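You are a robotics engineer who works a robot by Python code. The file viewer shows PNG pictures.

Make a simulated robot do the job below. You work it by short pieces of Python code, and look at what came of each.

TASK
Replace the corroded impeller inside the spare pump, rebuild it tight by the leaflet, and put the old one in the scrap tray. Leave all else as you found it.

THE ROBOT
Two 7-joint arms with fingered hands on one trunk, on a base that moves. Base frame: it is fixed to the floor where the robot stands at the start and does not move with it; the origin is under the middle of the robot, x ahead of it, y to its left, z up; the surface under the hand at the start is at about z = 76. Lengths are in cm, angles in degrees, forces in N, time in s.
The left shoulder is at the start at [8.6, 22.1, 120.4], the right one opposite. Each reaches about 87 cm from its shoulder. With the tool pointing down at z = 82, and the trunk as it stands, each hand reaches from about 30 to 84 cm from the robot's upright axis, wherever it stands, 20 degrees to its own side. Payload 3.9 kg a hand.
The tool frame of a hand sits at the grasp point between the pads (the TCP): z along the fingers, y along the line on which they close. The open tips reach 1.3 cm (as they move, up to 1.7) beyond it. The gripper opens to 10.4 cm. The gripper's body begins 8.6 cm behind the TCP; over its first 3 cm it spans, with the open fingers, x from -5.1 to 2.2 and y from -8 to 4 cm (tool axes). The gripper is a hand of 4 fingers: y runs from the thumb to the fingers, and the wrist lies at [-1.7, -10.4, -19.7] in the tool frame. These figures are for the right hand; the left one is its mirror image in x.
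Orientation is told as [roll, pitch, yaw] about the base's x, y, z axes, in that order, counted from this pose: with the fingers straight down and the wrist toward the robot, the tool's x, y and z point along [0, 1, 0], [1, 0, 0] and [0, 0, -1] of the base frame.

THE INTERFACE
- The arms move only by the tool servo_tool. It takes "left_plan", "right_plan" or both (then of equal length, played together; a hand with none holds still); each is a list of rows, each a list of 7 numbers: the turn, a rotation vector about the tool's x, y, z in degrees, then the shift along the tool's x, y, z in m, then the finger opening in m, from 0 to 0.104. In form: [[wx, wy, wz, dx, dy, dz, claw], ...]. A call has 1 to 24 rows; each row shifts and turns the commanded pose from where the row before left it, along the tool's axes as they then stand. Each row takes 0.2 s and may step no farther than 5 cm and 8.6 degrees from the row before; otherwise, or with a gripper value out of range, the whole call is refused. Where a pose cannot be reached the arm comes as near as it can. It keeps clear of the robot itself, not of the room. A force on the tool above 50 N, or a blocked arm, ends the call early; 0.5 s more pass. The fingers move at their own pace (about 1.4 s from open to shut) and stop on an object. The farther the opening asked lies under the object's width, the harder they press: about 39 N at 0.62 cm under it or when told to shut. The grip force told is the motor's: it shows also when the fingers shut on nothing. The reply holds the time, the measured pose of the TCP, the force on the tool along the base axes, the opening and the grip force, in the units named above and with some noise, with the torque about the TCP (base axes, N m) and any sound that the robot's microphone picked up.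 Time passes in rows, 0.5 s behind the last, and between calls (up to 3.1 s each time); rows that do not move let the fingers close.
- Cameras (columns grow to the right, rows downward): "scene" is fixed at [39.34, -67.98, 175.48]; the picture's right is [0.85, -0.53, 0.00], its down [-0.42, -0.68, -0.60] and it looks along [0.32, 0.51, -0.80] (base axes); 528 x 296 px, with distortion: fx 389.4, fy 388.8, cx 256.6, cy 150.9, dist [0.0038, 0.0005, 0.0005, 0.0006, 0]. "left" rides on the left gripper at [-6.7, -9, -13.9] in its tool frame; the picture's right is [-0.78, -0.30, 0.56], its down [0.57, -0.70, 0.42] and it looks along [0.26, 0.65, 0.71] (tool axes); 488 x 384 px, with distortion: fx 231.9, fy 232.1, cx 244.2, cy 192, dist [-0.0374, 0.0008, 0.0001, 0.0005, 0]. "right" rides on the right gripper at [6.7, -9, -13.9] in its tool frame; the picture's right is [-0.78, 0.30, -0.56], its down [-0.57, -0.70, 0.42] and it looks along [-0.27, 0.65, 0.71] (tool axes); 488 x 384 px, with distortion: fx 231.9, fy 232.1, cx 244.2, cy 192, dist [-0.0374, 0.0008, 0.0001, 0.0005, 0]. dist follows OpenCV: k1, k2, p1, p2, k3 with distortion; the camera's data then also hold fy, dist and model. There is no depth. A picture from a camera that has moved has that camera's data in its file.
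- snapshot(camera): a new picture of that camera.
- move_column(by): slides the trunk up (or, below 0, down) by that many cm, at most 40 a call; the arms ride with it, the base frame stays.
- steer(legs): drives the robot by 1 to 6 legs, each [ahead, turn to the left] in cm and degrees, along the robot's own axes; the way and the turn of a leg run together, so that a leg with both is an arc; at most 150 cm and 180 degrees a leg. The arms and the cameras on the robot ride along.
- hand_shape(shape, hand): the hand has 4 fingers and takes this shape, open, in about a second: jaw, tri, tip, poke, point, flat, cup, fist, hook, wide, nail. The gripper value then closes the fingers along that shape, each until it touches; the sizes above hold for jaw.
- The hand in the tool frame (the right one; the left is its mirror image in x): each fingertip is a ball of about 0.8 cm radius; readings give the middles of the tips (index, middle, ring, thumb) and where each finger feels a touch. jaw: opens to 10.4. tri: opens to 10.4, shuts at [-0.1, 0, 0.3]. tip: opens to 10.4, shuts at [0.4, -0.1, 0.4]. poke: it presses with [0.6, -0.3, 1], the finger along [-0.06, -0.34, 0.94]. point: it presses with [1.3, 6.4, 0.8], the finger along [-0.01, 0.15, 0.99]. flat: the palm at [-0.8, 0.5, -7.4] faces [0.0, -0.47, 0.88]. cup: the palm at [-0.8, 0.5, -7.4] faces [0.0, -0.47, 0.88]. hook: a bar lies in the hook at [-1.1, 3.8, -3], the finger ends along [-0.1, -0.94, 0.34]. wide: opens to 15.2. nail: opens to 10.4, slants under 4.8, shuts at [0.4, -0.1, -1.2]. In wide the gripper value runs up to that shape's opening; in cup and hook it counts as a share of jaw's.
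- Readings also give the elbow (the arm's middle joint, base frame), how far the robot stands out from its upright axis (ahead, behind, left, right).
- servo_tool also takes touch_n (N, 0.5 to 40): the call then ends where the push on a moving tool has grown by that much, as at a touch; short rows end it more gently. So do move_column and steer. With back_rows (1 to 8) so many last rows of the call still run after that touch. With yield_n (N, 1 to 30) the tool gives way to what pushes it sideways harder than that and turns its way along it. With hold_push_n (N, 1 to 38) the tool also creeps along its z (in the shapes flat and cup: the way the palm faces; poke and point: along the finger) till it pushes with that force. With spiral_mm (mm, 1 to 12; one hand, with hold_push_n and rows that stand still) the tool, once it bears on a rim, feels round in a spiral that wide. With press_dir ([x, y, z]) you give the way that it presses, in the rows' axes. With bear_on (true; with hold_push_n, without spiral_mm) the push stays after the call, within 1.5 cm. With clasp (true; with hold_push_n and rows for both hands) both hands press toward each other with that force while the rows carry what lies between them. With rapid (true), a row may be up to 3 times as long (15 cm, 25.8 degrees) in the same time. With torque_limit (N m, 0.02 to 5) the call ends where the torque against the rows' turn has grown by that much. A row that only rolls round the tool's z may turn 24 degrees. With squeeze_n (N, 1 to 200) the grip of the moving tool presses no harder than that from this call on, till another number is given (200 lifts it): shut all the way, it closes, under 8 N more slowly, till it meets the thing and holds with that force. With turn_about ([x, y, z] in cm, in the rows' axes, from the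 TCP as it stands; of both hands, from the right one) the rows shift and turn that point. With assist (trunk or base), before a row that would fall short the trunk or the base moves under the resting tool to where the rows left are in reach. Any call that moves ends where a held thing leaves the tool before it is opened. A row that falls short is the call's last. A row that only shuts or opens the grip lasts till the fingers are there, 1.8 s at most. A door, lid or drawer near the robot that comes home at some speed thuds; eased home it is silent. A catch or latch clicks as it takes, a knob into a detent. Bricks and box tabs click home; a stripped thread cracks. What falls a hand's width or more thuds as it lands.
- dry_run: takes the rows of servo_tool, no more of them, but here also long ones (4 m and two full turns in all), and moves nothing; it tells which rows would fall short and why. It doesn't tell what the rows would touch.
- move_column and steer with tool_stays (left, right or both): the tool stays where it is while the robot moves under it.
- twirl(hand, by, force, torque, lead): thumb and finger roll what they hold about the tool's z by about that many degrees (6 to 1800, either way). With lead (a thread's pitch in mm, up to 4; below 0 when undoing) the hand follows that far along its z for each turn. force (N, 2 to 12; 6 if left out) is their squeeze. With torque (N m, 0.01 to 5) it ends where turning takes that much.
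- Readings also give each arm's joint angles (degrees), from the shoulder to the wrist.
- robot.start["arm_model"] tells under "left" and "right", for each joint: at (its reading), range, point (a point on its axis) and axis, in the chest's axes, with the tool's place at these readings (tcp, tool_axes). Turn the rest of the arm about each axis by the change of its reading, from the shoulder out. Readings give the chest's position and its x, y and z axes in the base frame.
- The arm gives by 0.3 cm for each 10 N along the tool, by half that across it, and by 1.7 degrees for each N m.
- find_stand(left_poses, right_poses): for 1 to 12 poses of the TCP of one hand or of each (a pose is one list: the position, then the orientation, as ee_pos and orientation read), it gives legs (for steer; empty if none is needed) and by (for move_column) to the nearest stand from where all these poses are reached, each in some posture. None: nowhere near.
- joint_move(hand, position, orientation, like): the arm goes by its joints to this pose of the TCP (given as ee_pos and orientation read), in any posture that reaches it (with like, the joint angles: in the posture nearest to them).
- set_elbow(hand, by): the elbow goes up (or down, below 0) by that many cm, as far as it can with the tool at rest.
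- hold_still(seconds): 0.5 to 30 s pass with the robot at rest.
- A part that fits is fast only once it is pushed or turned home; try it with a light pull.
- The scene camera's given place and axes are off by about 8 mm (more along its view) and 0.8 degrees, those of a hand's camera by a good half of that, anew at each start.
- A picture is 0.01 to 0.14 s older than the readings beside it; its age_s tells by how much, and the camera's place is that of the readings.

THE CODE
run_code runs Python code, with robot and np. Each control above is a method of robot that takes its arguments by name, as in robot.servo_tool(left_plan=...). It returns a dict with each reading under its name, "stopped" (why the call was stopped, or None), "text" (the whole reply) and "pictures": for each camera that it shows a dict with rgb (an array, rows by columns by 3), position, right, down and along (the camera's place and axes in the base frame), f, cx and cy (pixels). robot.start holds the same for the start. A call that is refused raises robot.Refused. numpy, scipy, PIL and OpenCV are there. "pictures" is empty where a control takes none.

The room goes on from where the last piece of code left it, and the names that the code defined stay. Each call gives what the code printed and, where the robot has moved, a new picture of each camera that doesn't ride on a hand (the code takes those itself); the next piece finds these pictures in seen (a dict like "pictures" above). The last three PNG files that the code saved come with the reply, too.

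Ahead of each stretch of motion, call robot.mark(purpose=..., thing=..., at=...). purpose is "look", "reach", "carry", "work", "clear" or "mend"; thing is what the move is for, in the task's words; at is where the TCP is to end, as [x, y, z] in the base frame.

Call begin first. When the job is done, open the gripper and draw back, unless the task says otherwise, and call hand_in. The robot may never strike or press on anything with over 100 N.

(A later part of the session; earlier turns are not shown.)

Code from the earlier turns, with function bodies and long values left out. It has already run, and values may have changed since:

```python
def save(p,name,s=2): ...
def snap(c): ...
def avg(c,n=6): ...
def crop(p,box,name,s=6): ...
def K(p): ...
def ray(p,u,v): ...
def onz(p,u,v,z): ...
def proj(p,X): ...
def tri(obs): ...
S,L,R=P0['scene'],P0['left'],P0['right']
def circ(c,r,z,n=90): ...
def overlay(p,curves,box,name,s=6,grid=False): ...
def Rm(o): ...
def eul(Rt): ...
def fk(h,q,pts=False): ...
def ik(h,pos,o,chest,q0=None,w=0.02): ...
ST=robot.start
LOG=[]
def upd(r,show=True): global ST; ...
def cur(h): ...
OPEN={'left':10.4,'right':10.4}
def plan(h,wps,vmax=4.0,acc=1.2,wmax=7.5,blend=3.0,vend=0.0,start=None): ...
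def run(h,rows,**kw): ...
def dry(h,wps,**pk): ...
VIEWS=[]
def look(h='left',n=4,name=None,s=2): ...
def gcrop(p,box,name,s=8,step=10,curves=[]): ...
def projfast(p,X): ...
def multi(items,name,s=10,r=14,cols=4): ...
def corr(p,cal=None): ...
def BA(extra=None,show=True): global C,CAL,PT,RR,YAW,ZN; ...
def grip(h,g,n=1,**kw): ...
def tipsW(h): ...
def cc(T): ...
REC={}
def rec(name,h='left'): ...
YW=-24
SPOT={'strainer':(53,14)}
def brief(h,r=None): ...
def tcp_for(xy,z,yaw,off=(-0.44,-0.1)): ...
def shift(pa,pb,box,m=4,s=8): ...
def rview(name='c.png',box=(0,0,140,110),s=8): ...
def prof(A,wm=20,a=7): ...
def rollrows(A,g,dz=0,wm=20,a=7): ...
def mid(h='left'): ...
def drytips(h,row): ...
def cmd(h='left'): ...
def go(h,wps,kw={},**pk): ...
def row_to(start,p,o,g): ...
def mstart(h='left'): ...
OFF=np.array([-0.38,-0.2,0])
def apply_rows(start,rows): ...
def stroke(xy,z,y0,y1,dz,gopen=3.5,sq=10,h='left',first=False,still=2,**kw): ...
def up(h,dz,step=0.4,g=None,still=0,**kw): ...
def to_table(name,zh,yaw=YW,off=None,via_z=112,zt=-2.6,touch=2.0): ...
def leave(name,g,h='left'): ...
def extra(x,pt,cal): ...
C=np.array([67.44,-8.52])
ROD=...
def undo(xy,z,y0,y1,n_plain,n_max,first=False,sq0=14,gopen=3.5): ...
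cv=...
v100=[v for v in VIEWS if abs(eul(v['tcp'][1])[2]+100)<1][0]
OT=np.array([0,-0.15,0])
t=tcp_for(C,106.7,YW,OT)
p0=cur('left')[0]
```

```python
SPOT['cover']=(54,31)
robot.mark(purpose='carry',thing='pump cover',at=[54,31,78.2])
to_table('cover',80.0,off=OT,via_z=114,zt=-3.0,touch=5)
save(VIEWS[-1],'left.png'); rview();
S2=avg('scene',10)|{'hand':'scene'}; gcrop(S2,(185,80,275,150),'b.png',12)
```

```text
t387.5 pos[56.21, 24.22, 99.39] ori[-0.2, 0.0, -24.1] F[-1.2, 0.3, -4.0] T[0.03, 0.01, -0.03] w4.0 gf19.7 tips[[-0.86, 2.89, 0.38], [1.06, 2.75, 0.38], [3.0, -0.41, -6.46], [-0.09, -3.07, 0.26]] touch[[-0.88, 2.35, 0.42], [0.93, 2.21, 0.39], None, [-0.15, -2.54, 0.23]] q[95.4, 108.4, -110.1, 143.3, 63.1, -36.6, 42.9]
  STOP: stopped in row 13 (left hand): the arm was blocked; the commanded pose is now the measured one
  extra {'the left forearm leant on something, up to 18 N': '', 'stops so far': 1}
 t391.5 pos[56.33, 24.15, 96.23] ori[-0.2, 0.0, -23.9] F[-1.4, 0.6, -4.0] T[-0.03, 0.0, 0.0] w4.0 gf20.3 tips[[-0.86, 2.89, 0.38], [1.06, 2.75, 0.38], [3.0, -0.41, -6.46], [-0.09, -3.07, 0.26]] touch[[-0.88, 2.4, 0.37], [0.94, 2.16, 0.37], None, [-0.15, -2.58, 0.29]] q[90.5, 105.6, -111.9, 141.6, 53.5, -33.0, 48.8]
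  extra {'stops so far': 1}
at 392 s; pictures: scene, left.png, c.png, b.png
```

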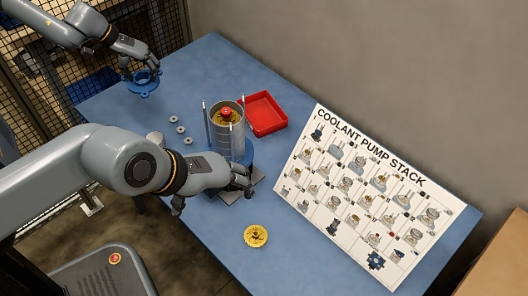

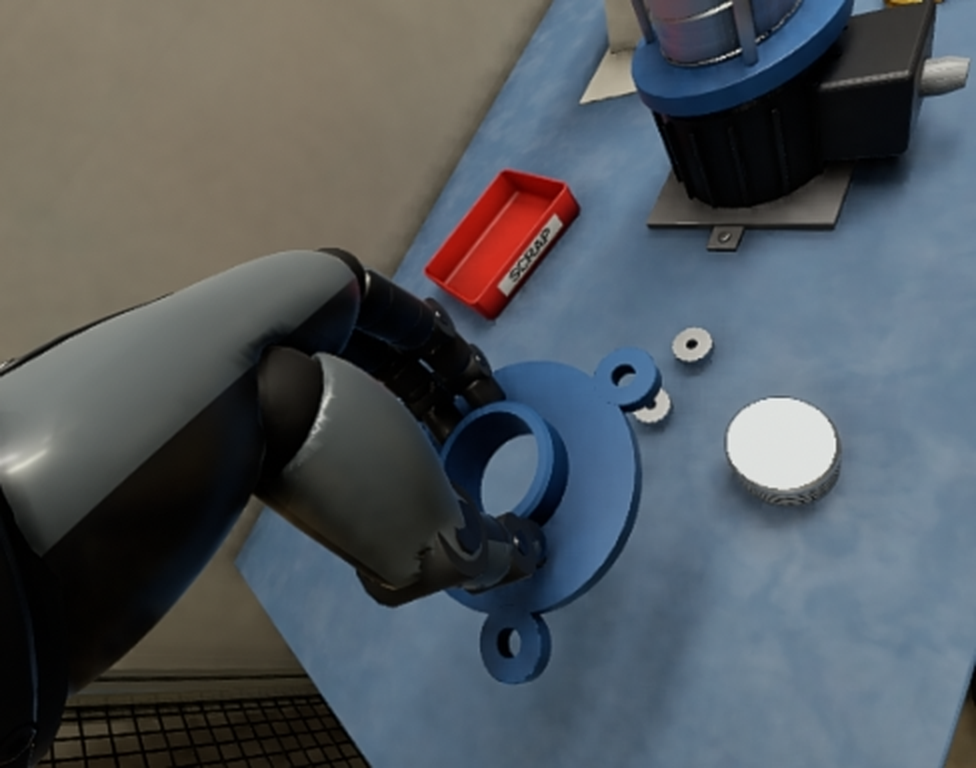

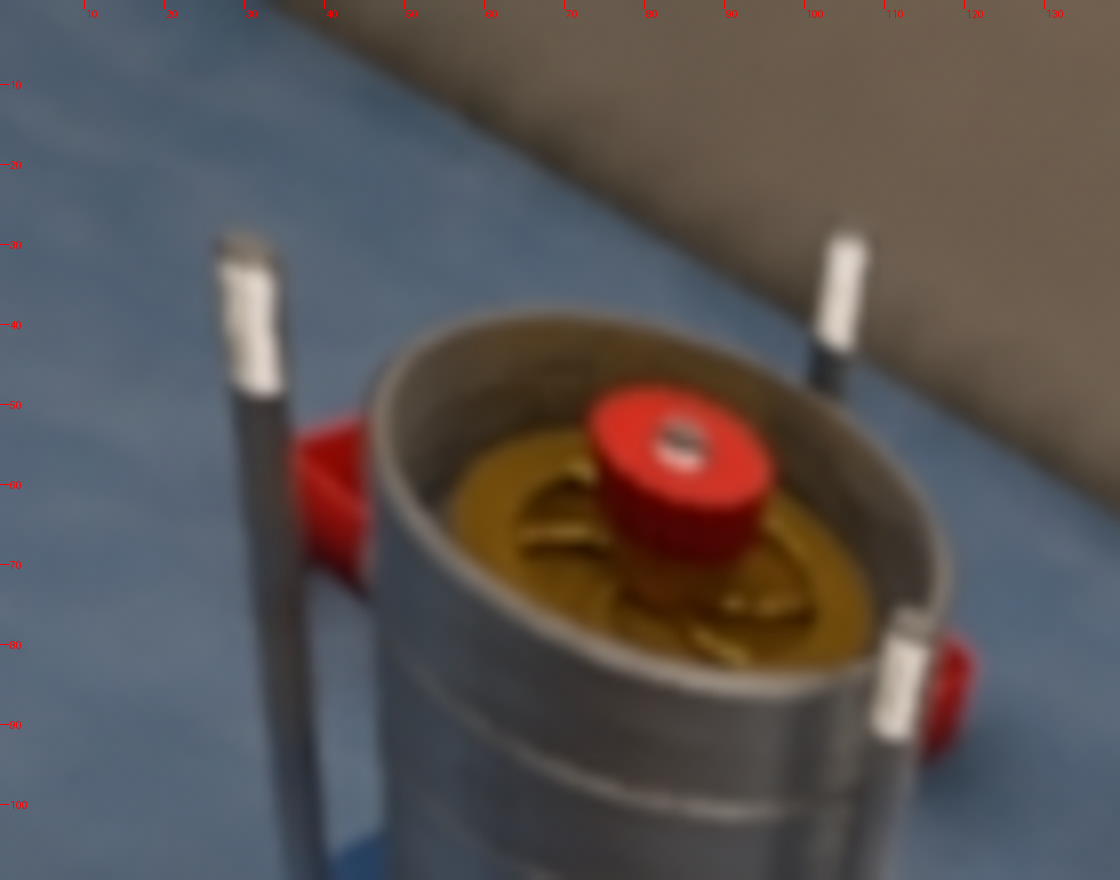

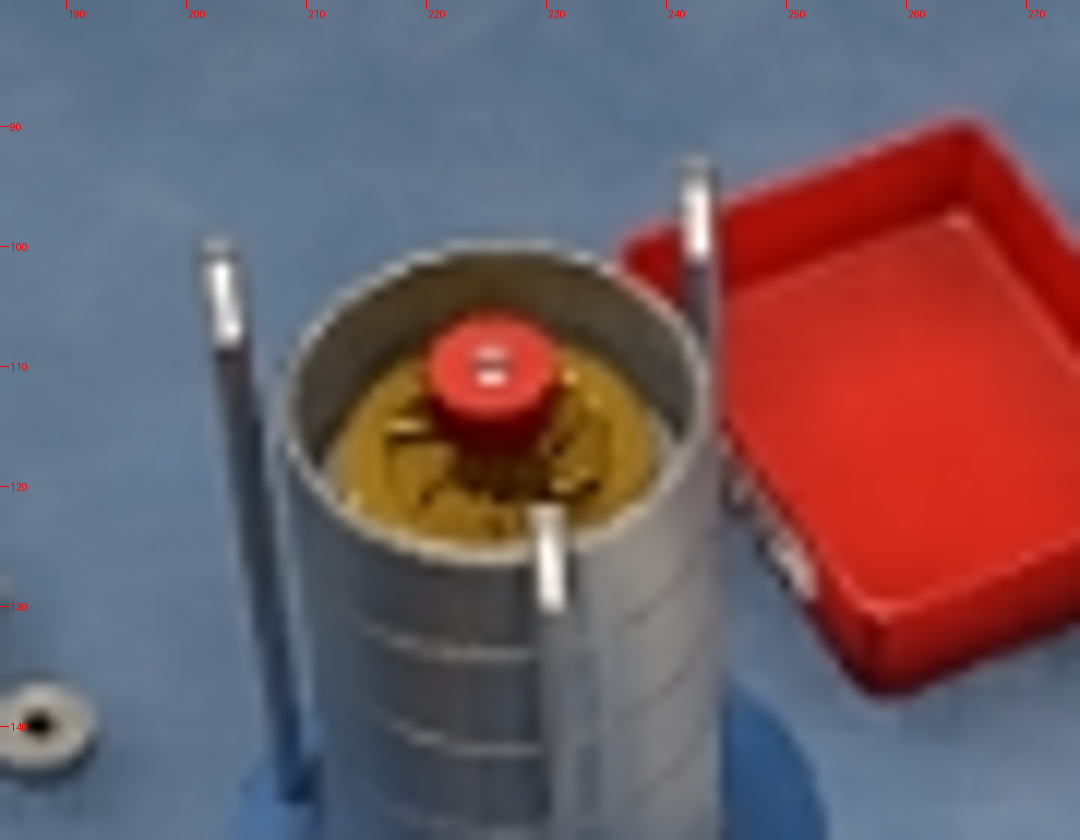

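```python
for l in LOG[-2:]: print(l['left_elbow'],l['stands out'],l['chest position']); 
print(LOG[-2]['text'])
ch=np.array(ST['chest position'])
print((fk('left',LOG[-2]['left_joint angles'],1)[2]+ch).round(1))
S2=avg('scene',10)|{'hand':'scene'}
gcrop(S2,(0,0,260,150),'b.png',6)
for u,v in [(192,42),(192,5),(112,88),(150,65),(95,100),(60,75),(10,60),(40,30)]: print((u,v),[onz(corr(S2),u,v,z).round(0) for z in (0,76,120)])
```

```text
[20.11, 49.76, 129.45] [54.4, 23.5, 57.2, 48.8] [8.69, 0.03, 119.47]
[21.02, 49.53, 129.01] [54.4, 23.5, 57.3, 48.7] [8.64, 0.03, 119.45]
time: 387.5
left_ee_pos: [56.21, 24.22, 99.39]
left_orientation: [-0.2, 0.0, -24.1]
left_wrist_force: [-1.2, 0.3, -4.0]
left_wrist_torque: [0.03, 0.01, -0.03]
left_grip_width: 4.0
left_gripper_force: 19.7
left_shape: tri
left_fingertips: [[-0.86, 2.89, 0.38], [1.06, 2.75, 0.38], [3.0, -0.41, -6.46], [-0.09, -3.07, 0.26]]
left_touch: [[-0.88, 2.35, 0.42], [0.93, 2.21, 0.39], -, [-0.15, -2.54, 0.23]]
left_joint angles: [95.4, 108.4, -110.1, 143.3, 63.1, -36.6, 42.9]
left_elbow: [20.11, 49.76, 129.45]
right_ee_pos: [50.11, -34.97, 117.57]
right_orientation: [0.0, 0.0, 0.0]
right_wrist_force: [-0.1, -0.4, 0.1]
right_wrist_torque: [0.02, 0.0, 0.0]
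right_grip_width: 10.36
right_gripper_force: 0.1
right_shape: jaw
right_fingertips: [[1.24, 5.94, 0.35], [-1.08, 6.01, 0.49], [-3.54, 6.06, 0.03], [0.02, -5.97, 0.07]]
right_joint angles: [55.2, 146.6, -36.9, 141.7, 121.8, -47.3, 27.8]
right_elbow: [4.72, -40.9, 138.34]
left joints allow a turn about the tool's z of: [210.0, 0.0]
the left forearm leant on something, up to 18 N
trunk travel left (down, up): [-64.7, 29.3]
robot x, y, heading: [8.88, -0.07, 0.0]
stands out: [54.4, 23.5, 57.2, 48.8]
chest position: [8.69, 0.03, 119.47]
chest axes: [[1.0, -0.0001, -0.0006], [0.0001, 1.0, 0.0003], [0.0006, -0.0003, 1.0]]
stops so far: 1
stopped in row 13 (left hand): the arm was blocked; the commanded pose is now the measured one
[[ 15.6  15.4 119.5]
 [ 17.7  21.7 121.6]
 [ 17.5  30.  124.1]
 [ 19.9  49.6 129.4]
 [ 28.7  43.8 125.2]
 [ 47.4  30.1 119. ]
 [ 50.4  28.7 114.6]]
(192, 42) [array([122., 152.,   0.]), array([86., 57., 76.]), array([ 65.,   2., 120.])]
(192, 5) [array([143., 194.,   0.]), array([98., 81., 76.]), array([ 72.,  15., 120.])]
(112, 88) [array([ 57., 136.,   0.]), array([49., 48., 76.]), array([ 45.,  -4., 120.])]
(150, 65) [array([ 87., 144.,   0.]), array([66., 52., 76.]), array([ 54.,  -1., 120.])]
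(95, 100) [array([ 45., 131.,   0.]), array([42., 45., 76.]), array([ 41.,  -5., 120.])]
(60, 75) [array([ 32., 165.,   0.]), array([35., 64., 76.]), array([ 37.,   6., 120.])]
(10, 60) [array([  7., 198.,   0.]), array([21., 83., 76.]), array([ 29.,  16., 120.])]
(40, 30) [array([ 33., 222.,   0.]), array([35., 96., 76.]), array([ 37.,  24., 120.])]
at 392 s; pictures: b.png
```

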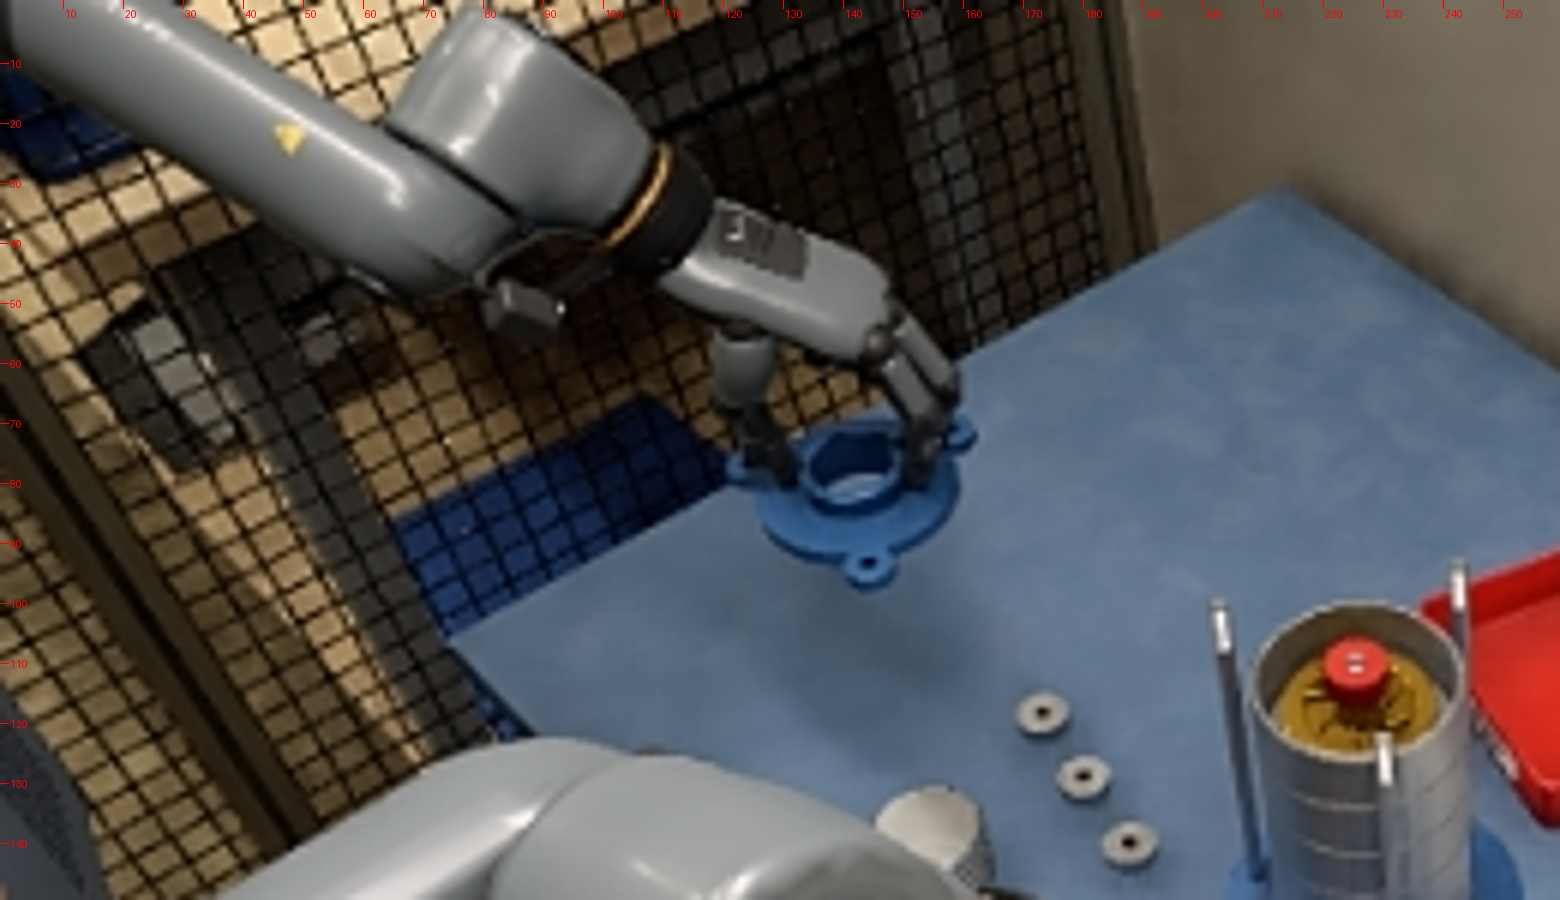

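```python
WR=np.array([1.7,-10.4,-19.7])
def clear_fence(p,Rr):
    ch=np.array(ST['chest position']); sh=ch+[9.1,21.7,1.5]; w=p+Rr@WR; d=np.linalg.norm(w-sh); u=(w-sh)/d
    a=(d*d+29.1**2-35.2**2)/(2*d); rho=np.sqrt(max(29.1**2-a*a,0)); n=np.array([-0.211,0.977,0])
    return n@np.array([20.1,49.8,0])-(n@(sh+a*u)+rho*np.sqrt(1-(n@u)**2)),d
print(clear_fence(np.array([56.21,24.22,99.39]),Rm((0,0,-24))))
for z in (78,90):
    print('z',z)
    for x in range(50,91,5): print(x,[f"{clear_fence(np.array([x,y,z]),Rm((0,0,-24)))[0]:.0f}/{clear_fence(np.array([x,y,z]),Rm((0,0,-24)))[1]:.0f}" for y in range(5,46,5)])
def checked(h,rows,start):
    st=start;m=99
    for r_ in rows:
        st=apply_rows(st,[r_]); m=min(m,clear_fence(*st)[0])
    return m
def go(h,wps,kw={},minclear=2.0,**pk):
    st=cmd(h); rows=plan(h,wps,start=st,**pk)
    if h=='left':
        m=checked(h,rows,st)
        if m<minclear: raise Exception(f'fence clearance {m:.1f}')
    if len(rows)>4:
        d=robot.dry_run(**{h+'_plan':rows})['text']
        if not d.startswith('every'): raise Exception(d)
    return run(h,rows,**kw)
```

```text
(np.float64(-1.212748840977298), np.float64(30.848882789964804))
z 78
50 ['8/35', '5/34', '2/33', '0/33', '-1/34', '-2/36', '-2/38', '-2/41', '-2/44']
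55 ['10/38', '7/37', '4/37', '2/37', '0/38', '-1/39', '-1/41', '-1/44', '-1/47']
60 ['12/42', '9/41', '6/41', '4/41', '2/42', '1/43', '0/45', '-0/47', '-0/50']
65 ['14/46', '11/45', '8/45', '6/45', '4/46', '3/47', '2/49', '2/51', '2/54']
70 ['17/50', '14/50', '11/49', '9/49', '7/50', '6/51', '5/53', '5/55', '5/57']
75 ['21/55', '17/54', '15/54', '12/54', '11/54', '9/56', '9/57', '9/59', '9/61']
80 ['25/59', '22/59', '19/58', '17/58', '15/59', '14/60', '14/61', '15/63', '19/65']
85 ['34/64', '29/63', '26/63', '24/63', '24/64', '26/64', '24/66', '22/67', '20/69']
90 ['38/68', '36/68', '33/68', '31/68', '29/68', '27/69', '25/70', '22/72', '20/74']
z 90
50 ['7/28', '3/27', '0/26', '-1/26', '-2/28', '-2/30', '-2/32', '-2/35', '-2/39']
55 ['9/32', '5/31', '2/31', '-0/31', '-1/32', '-2/34', '-2/36', '-2/39', '-2/42']
60 ['10/37', '7/36', '4/35', '2/36', '0/36', '-1/38', '-1/40', '-1/43', '-2/46']
65 ['13/42', '9/41', '6/40', '4/40', '2/41', '1/42', '0/44', '-0/47', '-0/49']
70 ['15/46', '12/45', '9/45', '6/45', '5/46', '3/47', '3/49', '2/51', '2/53']
75 ['18/51', '15/50', '12/50', '10/50', '8/51', '6/52', '6/53', '5/55', '5/58']
80 ['22/56', '19/55', '16/55', '14/55', '12/55', '11/56', '10/58', '10/60', '11/62']
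85 ['27/61', '24/60', '21/60', '19/60', '17/60', '16/61', '17/62', '20/64', '20/66']
90 ['38/65', '36/65', '33/64', '31/65', '29/65', '27/66', '25/67', '22/69', '20/71']
at 392 s; pictures: none, as the robot has not moved
```

```python
SPOT['cover']=(73,22)
t=tcp_for(SPOT['cover'],80,YW,OT)
robot.mark(purpose='carry',thing='pump cover',at=[73,22,78.2])
r=go('left',[((65,20,96),(0,0,YW),None),(t+[0,0,9],None,None),(t,None,None)],blend=5,vmax=3.5,minclear=-2)
print(ST['left_elbow'],ST['stands out'])
if not r['stopped']:
    look();up('left',-3.0,0.2,touch_n=5);look(name='left.png');rec('cover_table')
```

```text
t394.0 pos[72.93, 21.94, 79.87] ori[-0.2, 0.1, -24.0] F[0.0, 0.0, -4.3] T[-0.02, 0.0, 0.03] w3.98 gf20.0 tips[[-0.86, 2.89, 0.38], [1.06, 2.75, 0.38], [3.0, -0.41, -6.46], [0.0, -3.08, 0.22]] touch[[-0.92, 2.36, 0.34], [0.94, 2.2, 0.36], None, [-0.09, -2.55, 0.31]] q[72.9, 62.9, -107.2, 92.2, 47.4, -17.8, 56.8]
  extra {'stops so far': 1}
[38.61, 42.17, 118.86] [71.1, 23.5, 49.9, 48.7]
 t396.6 pos[73.19, 21.73, 78.53] ori[-0.2, 0.0, -24.0] F[-0.5, -0.6, -1.1] T[-0.03, 0.0, 0.0] w3.97 gf19.6 tips[[-0.86, 2.89, 0.38], [1.06, 2.75, 0.38], [3.0, -0.41, -6.46], [0.0, -3.08, 0.22]] touch[[-0.89, 2.38, 0.39], [0.87, 2.26, 0.5], None, [-0.06, -2.63, 0.3]] q[70.6, 61.2, -106.2, 89.6, 46.1, -17.1, 57.1]
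  STOP: stopped in row 11 (left hand): the force on the tool changed by as much as was asked; the commanded pose now lies on the row's line, as far along as the tool got
  extra {'stops so far': 1}
at 397 s; pictures: scene, left.png
```

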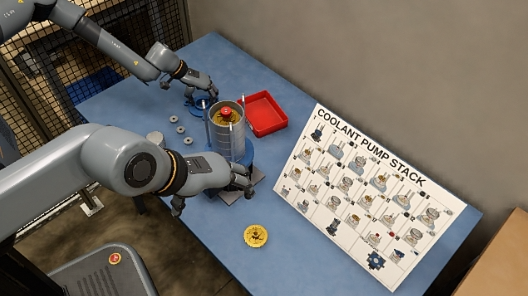

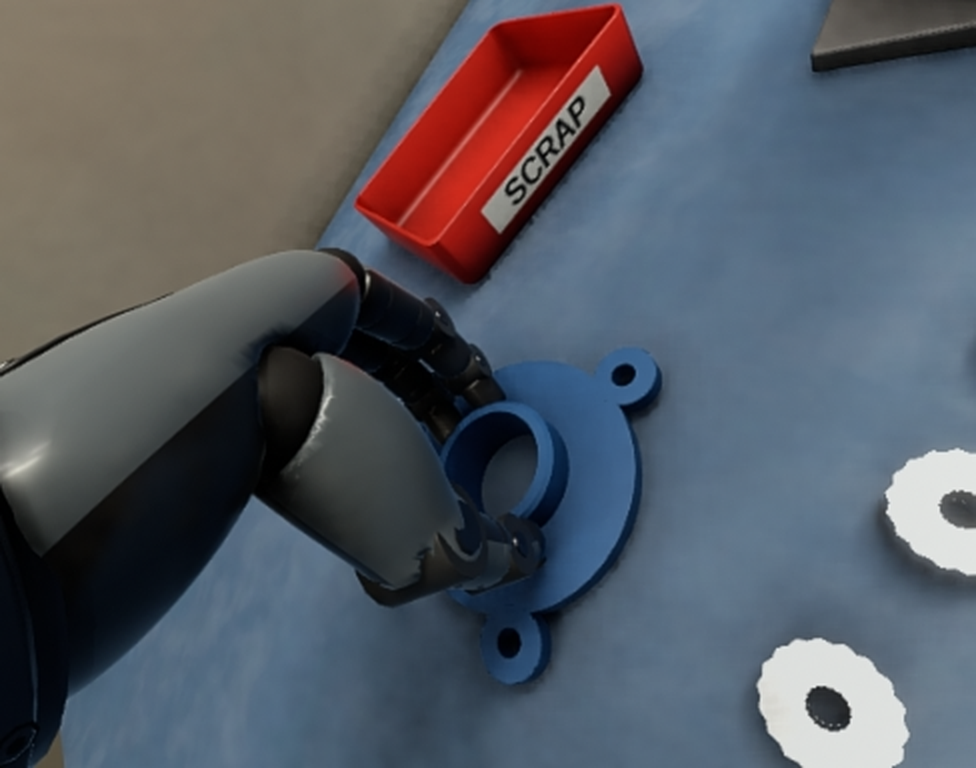

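```python
leave('pump cover',6.4); look(); rec('cover_left')
t=tcp_for(C,105.2,-24,OFF)
robot.mark(purpose='reach',thing='red shaft nut',at=list(t))
p0=cur('left')[0]
go('left',[(p0+[0,0,10],None,None),((71,8,112.5),None,8),(t+[0,0,6.5],(0,0,-60),9.6)],blend=6,vmax=4.6)
upd(robot.hand_shape(shape='tip',hand='left')); OPEN['left']=10.4; brief('left')
L5=look(n=8,name='left.png')
def extra(x,pt,cal):
    return np.r_[(pt['shaft'][:2]-x[18:20])/0.02,(pt['nltip'][:2]-pt['nl'][:2])/0.02,(pt['nltip'][2]-x[22]-0.27)/0.05,(x[18:20]-[67.42,-8.5])/0.1,(x[22]-106.58)/0.04]
BA(extra)
cv=[circ(C,4.6,104.4),circ(C,1.45,105.35),circ(C,1.45,103.9),circ(C,3.4,102.6),circ(C,.27,105.65)]+[circ(ROD[k],.3,106.9) for k in ROD]
gcrop(corr(L5),(220,180,380,340),'a.png',8,curves=cv);gcrop(corr(avg('right',6)|{'hand':'right'}),(0,0,140,150),'c.png',8,curves=cv);
```

```text
t398.7 pos[73.24, 21.93, 78.61] ori[-0.2, 0.0, -23.8] F[0.09, 0.28, 0.01] T[0.01, -0.02, 0.0] w6.5 gf0.0 tips[[-1.0, 3.97, 0.34], [1.15, 3.99, 0.41], [2.99, -0.69, -5.49], [-0.07, -4.09, 0.27]] touchNone q[70.4, 61.3, -106.0, 89.7, 45.9, -17.1, 57.1]
  extra {'stops so far': 1}
 t402.7 pos[67.79, -8.25, 111.55] ori[0.1, 0.1, -59.8] F[0.4, 0.2, 0.4] T[-0.01, 0.0, 0.02] w9.38 gf0.1 tips[[-1.24, 5.49, 0.46], [1.07, 5.49, 0.42], [2.99, -0.69, -5.49], [-0.05, -5.58, 0.23]] touchNone q[106.7, 45.9, -86.0, 94.8, 105.3, -48.2, 11.5]
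  extra {'stops so far': 1}
 t403.6 pos[67.83, -8.25, 111.52] ori[0.1, 0.1, -59.7] F[-0.1, 0.2, -0.3] T[0.02, -0.02, -0.02] w9.64 gf0.0 tips[[-1.18, 5.73, 0.32], [1.07, -0.32, -4.42], [2.99, -0.69, -5.49], [0.0, -5.91, 0.08]] touchNone q[106.7, 45.9, -86.0, 94.8, 105.2, -48.2, 11.5]
  extra {'stops so far': 1}
{'left': array([ 0.08,  0.45,  0.52, -0.12, -0.06,  0.47]), 'right': array([ 0.04,  0.29, -0.76, -0.07,  0.35, -0.07]), 'scene': array([-0.29,  0.33, -0.31,  0.28,  0.29, -0.63])}
pump [ 67.44  -8.5   12.41   5.8  106.59] [0.02 0.02 0.15 0.02 0.04]
{'imp': array([ 63.46, -29.32,  76.48]), 'bL': array([65.65, -0.11, 76.68]), 'bR': array([ 69.5 , -17.09,  76.38]), 'lBR': array([ 84.71, -60.39,  76.7 ]), 'pNL': array([58.74, -2.98, 76.49]), 'lTL': array([ 90.28, -16.1 , 102.58]), 'pFL': array([7.369e+01, 4.000e-02, 7.581e+01]), 'lBL': array([ 75.71, -19.36,  76.77]), 'pFR': array([ 76.54, -14.03,  76.36]), 'pNR': array([ 62.04, -17.4 ,  76.26]), 'shaft': array([ 67.46,  -8.5 , 105.63]), 'nltip': array([ 63.53,  -4.23, 106.93]), 'far': array([ 73.11,  -7.25, 106.59]), 'nl': array([ 63.53,  -4.22, 106.59]), 'nr': array([ 65.69, -14.03, 106.59])}
rms 0.38 [('shaft', 'left', array([0.3, 1.3]))]
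at 407 s; pictures: scene, left.png, a.png, c.png
```

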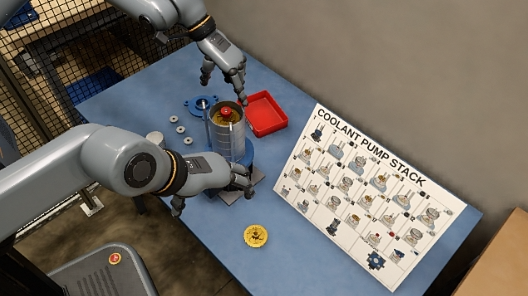

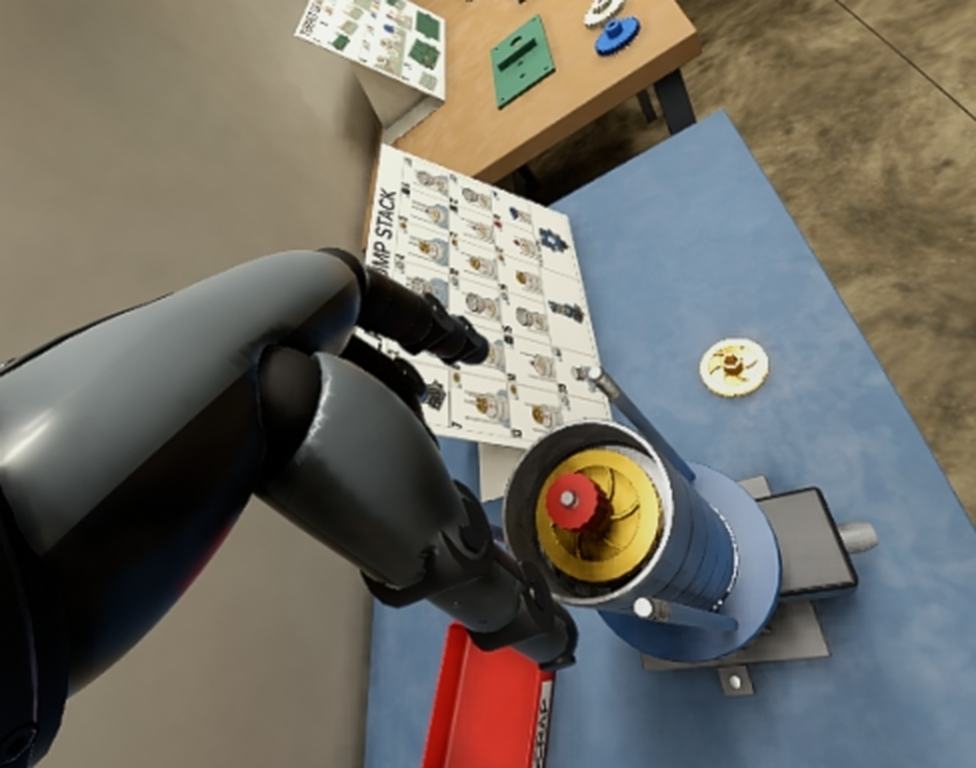

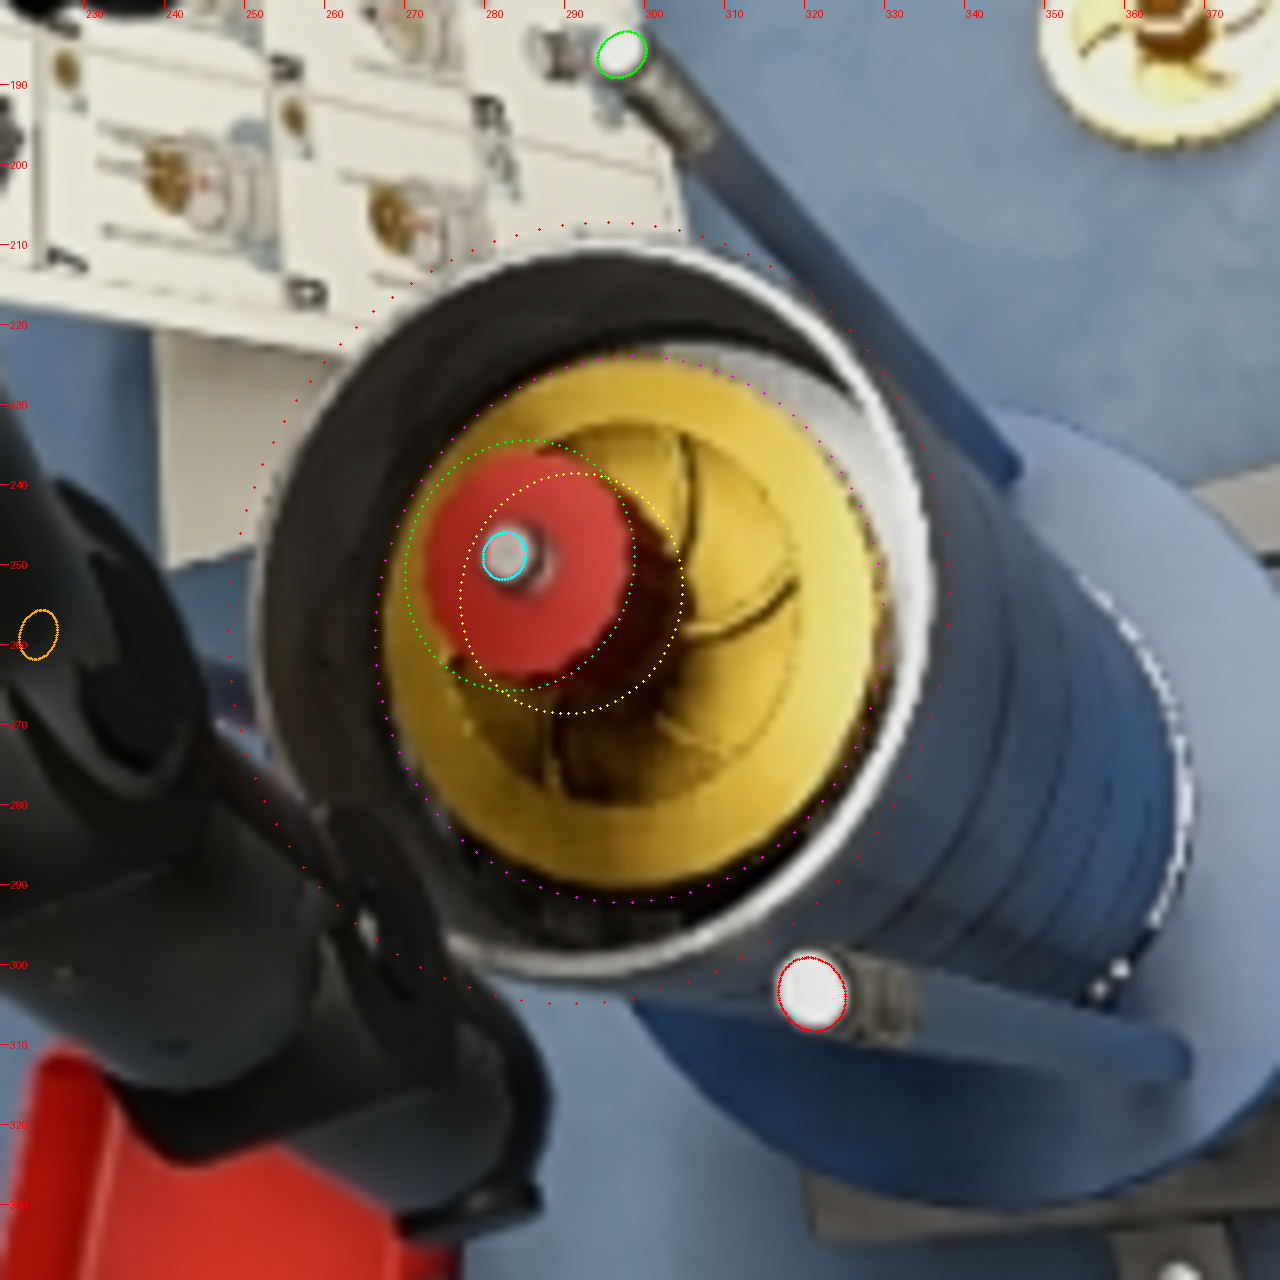

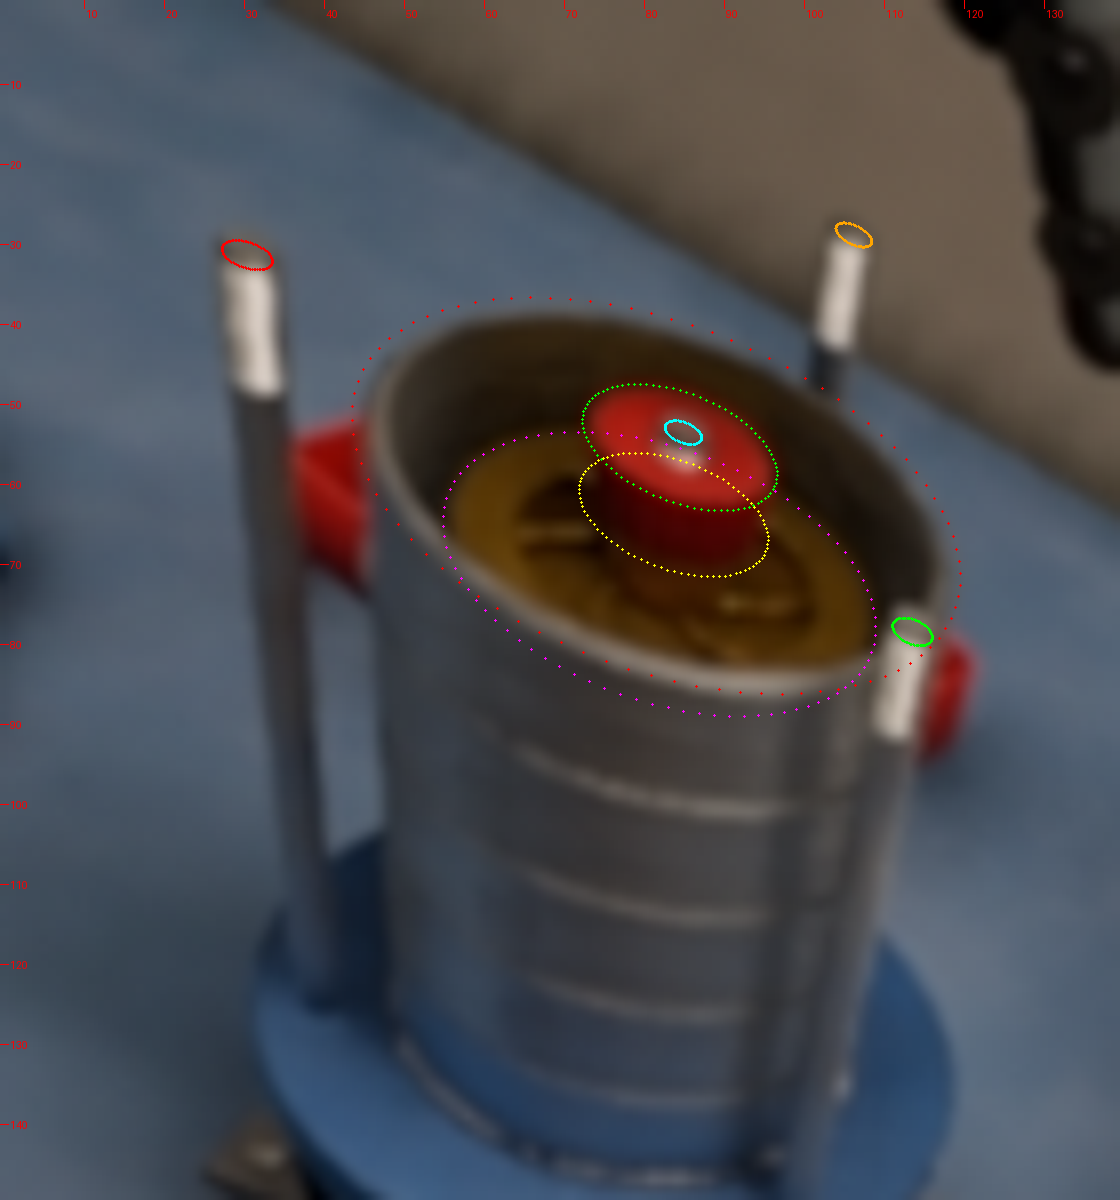

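```python
C=np.array([67.45,-8.5])
ROD={k:C+5.8*np.array([np.cos(np.radians(YAW+a)),np.sin(np.radians(YAW+a))]) for k,a in(('far',0),('nl',120),('nr',240))}
t=tcp_for(C,105.15,-105,OFF)
go('left',[(t+[0,0,4.0],(0,0,-105),3.6),(t+[0,0,2.0],None,3.5)],vmax=1.5,acc=0.6,wmax=7,blend=0.5)
go('left',[(t,(0,0,-105),3.5)],vmax=0.6,acc=0.4,kw=dict(touch_n=4))
print(mid(),C); Rb=rview('b.png')
if not ST['stopped']:
    robot.mark(purpose='work',thing='red shaft nut',at=list(tcp_for(C,105.6,45,OFF)))
    z,free=undo(C,105.15,-105,45,3,3,first=True,gopen=3.3); print(z,free)
p=look(n=6);gcrop(corr(p),(200,160,340,300),'a.png',6,curves=[circ(C,1.3,105.25)]);rview();
```

```text
t412.2 pos[67.73, -8.86, 107.21] ori[-0.1, 0.0, -104.8] F[-0.3, 0.1, 0.7] T[0.0, -0.01, -0.03] w3.41 gf0.1 tips[[-0.92, 2.27, 0.33], [1.09, -0.43, -4.63], [2.99, -0.69, -5.49], [0.0, -2.49, 0.28]] touchNone q[93.9, 31.1, -69.8, 68.4, 123.7, -72.1, -50.8]
  extra {'stops so far': 1}
 t413.5 pos[67.72, -8.84, 105.13] ori[-0.1, 0.0, -104.7] F[0.8, 0.4, 0.1] T[0.03, -0.02, 0.02] w3.66 gf0.0 tips[[-0.86, 2.5, 0.33], [1.09, -0.43, -4.63], [2.99, -0.69, -5.49], [0.01, -2.59, 0.33]] touchNone q[92.0, 30.8, -70.3, 68.9, 122.5, -70.7, -51.5]
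  extra {'stops so far': 1}
[ 67.4031904   -8.55011858 105.13066322] [67.45 -8.5 ]
t417.2 z105.15 mid[ 67.29  -8.44 105.02] ori[-0.3, -0.3, 45.0] F[-2.3, 2.3, 0.8] T[0.01, 0.0, -0.02] w2.11  
t424.0 z105.19 mid[ 67.39  -8.52 104.94] ori[-0.2, -0.2, 45.1] F[0.1, 0.2, -0.2] T[0.03, -0.01, 0.02] w2.11  
t430.7 z105.23 mid[ 67.4   -8.56 105.04] ori[0.0, -0.1, 45.2] F[-1.4, 0.1, 0.3] T[-0.03, 0.0, -0.03] w2.07  
105.27500000000002 False
at 431 s; pictures: scene, b.png, a.png, c.png
```

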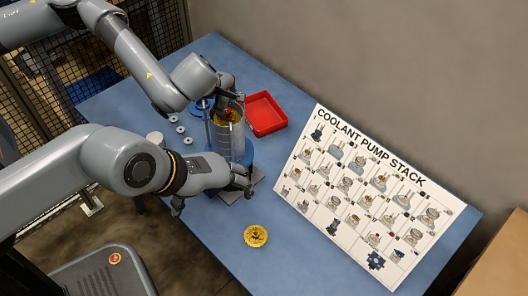

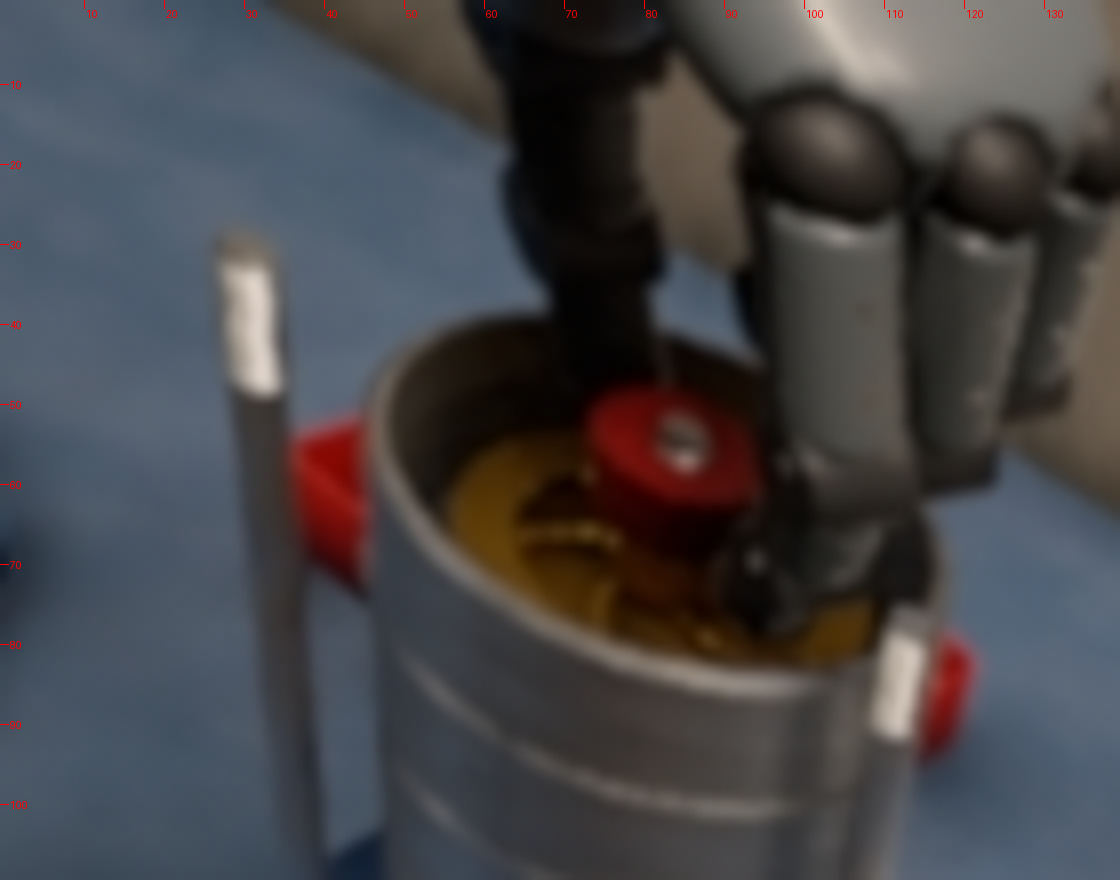

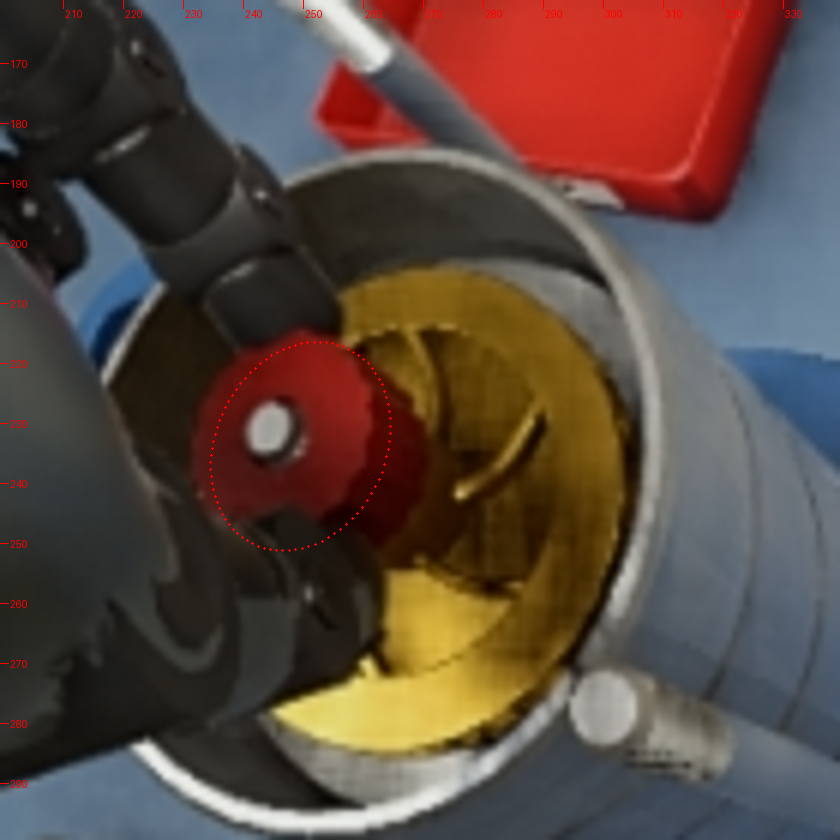

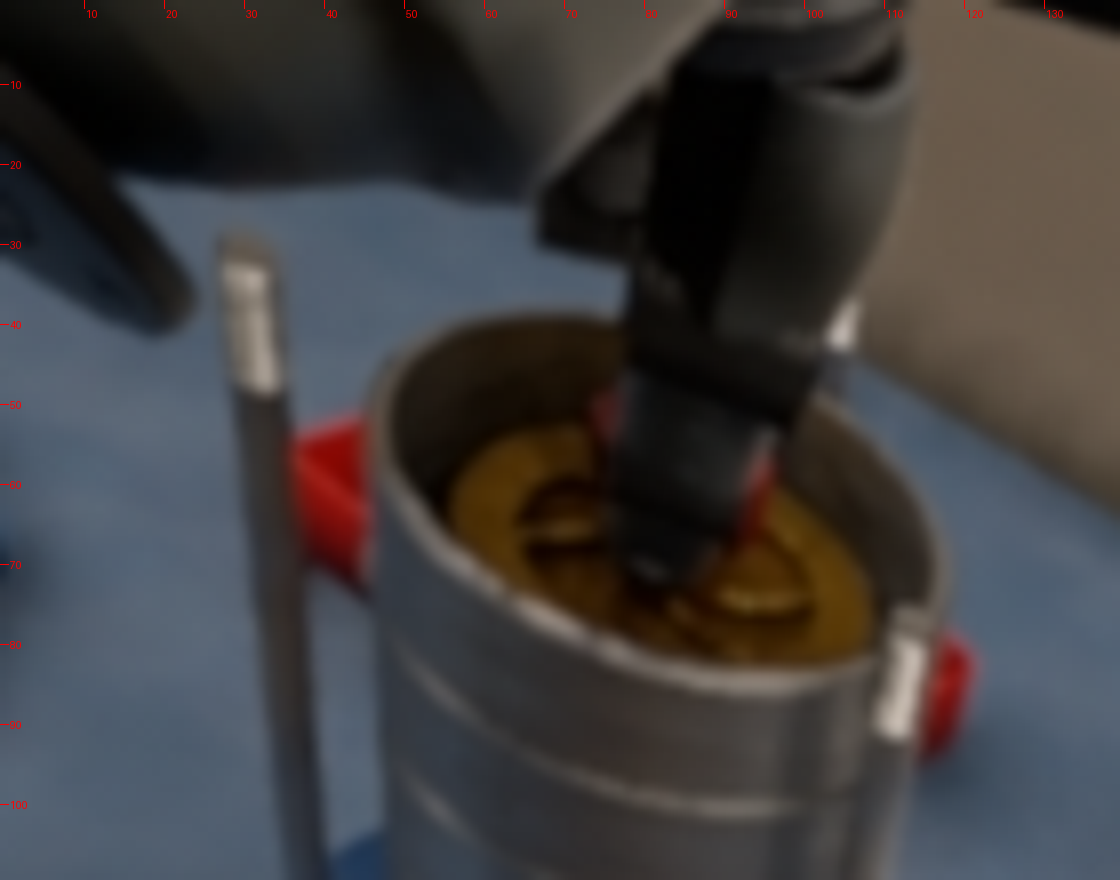

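```python
z,free=undo(C,105.25,-105,45,4,10,gopen=3.3); print(z,free)
p=look(n=6);gcrop(corr(p),(200,160,340,300),'a.png',6,curves=[circ(C,1.3,105.25)]);
```

```text
t437.4 z105.25 mid[ 67.39  -8.61 104.99] ori[-0.1, -0.3, 45.0] F[-2.8, -0.1, 0.2] T[0.02, -0.01, 0.0] w1.99  
t443.9 z105.29 mid[ 67.33  -8.42 105.03] ori[-0.2, -0.5, 44.9] F[-0.9, 1.1, 0.1] T[0.01, 0.02, 0.0] w2.02  
t450.7 z105.33 mid[ 67.27  -8.41 104.9 ] ori[0.0, 0.0, 44.8] F[-0.6, 0.4, 0.3] T[0.01, 0.0, -0.05] w1.98  
t457.1 z105.38 mid[ 67.3   -8.39 104.93] ori[0.1, 0.1, 45.2] F[-1.4, -0.2, 1.8] T[-0.02, 0.04, -0.04] w2.02  
t463.6 z105.42 mid[ 67.28  -8.51 105.22] ori[0.1, 0.1, 45.1] F[-2.13, -0.23, -2.86] T[0.05, -0.02, -0.02] w1.81  
t470.5 z105.46 mid[ 67.34  -8.37 105.33] ori[-0.1, -0.4, 44.6] F[-2.8, -0.56, -3.74] T[0.01, 0.02, -0.03] w1.92  
t478.2 z105.50 mid[ 67.49  -8.45 105.37] ori[0.2, -0.1, 45.0] F[-0.46, 0.21, -4.26] T[0.02, -0.04, -0.04] w2.1  
t486.0 z105.54 mid[ 67.43  -8.51 105.62] ori[0.1, -0.1, 45.1] F[-1.06, 0.17, -0.06] T[-0.03, -0.03, -0.01] w2.2  
105.58333333333337 True
at 486 s; pictures: scene, a.png
```

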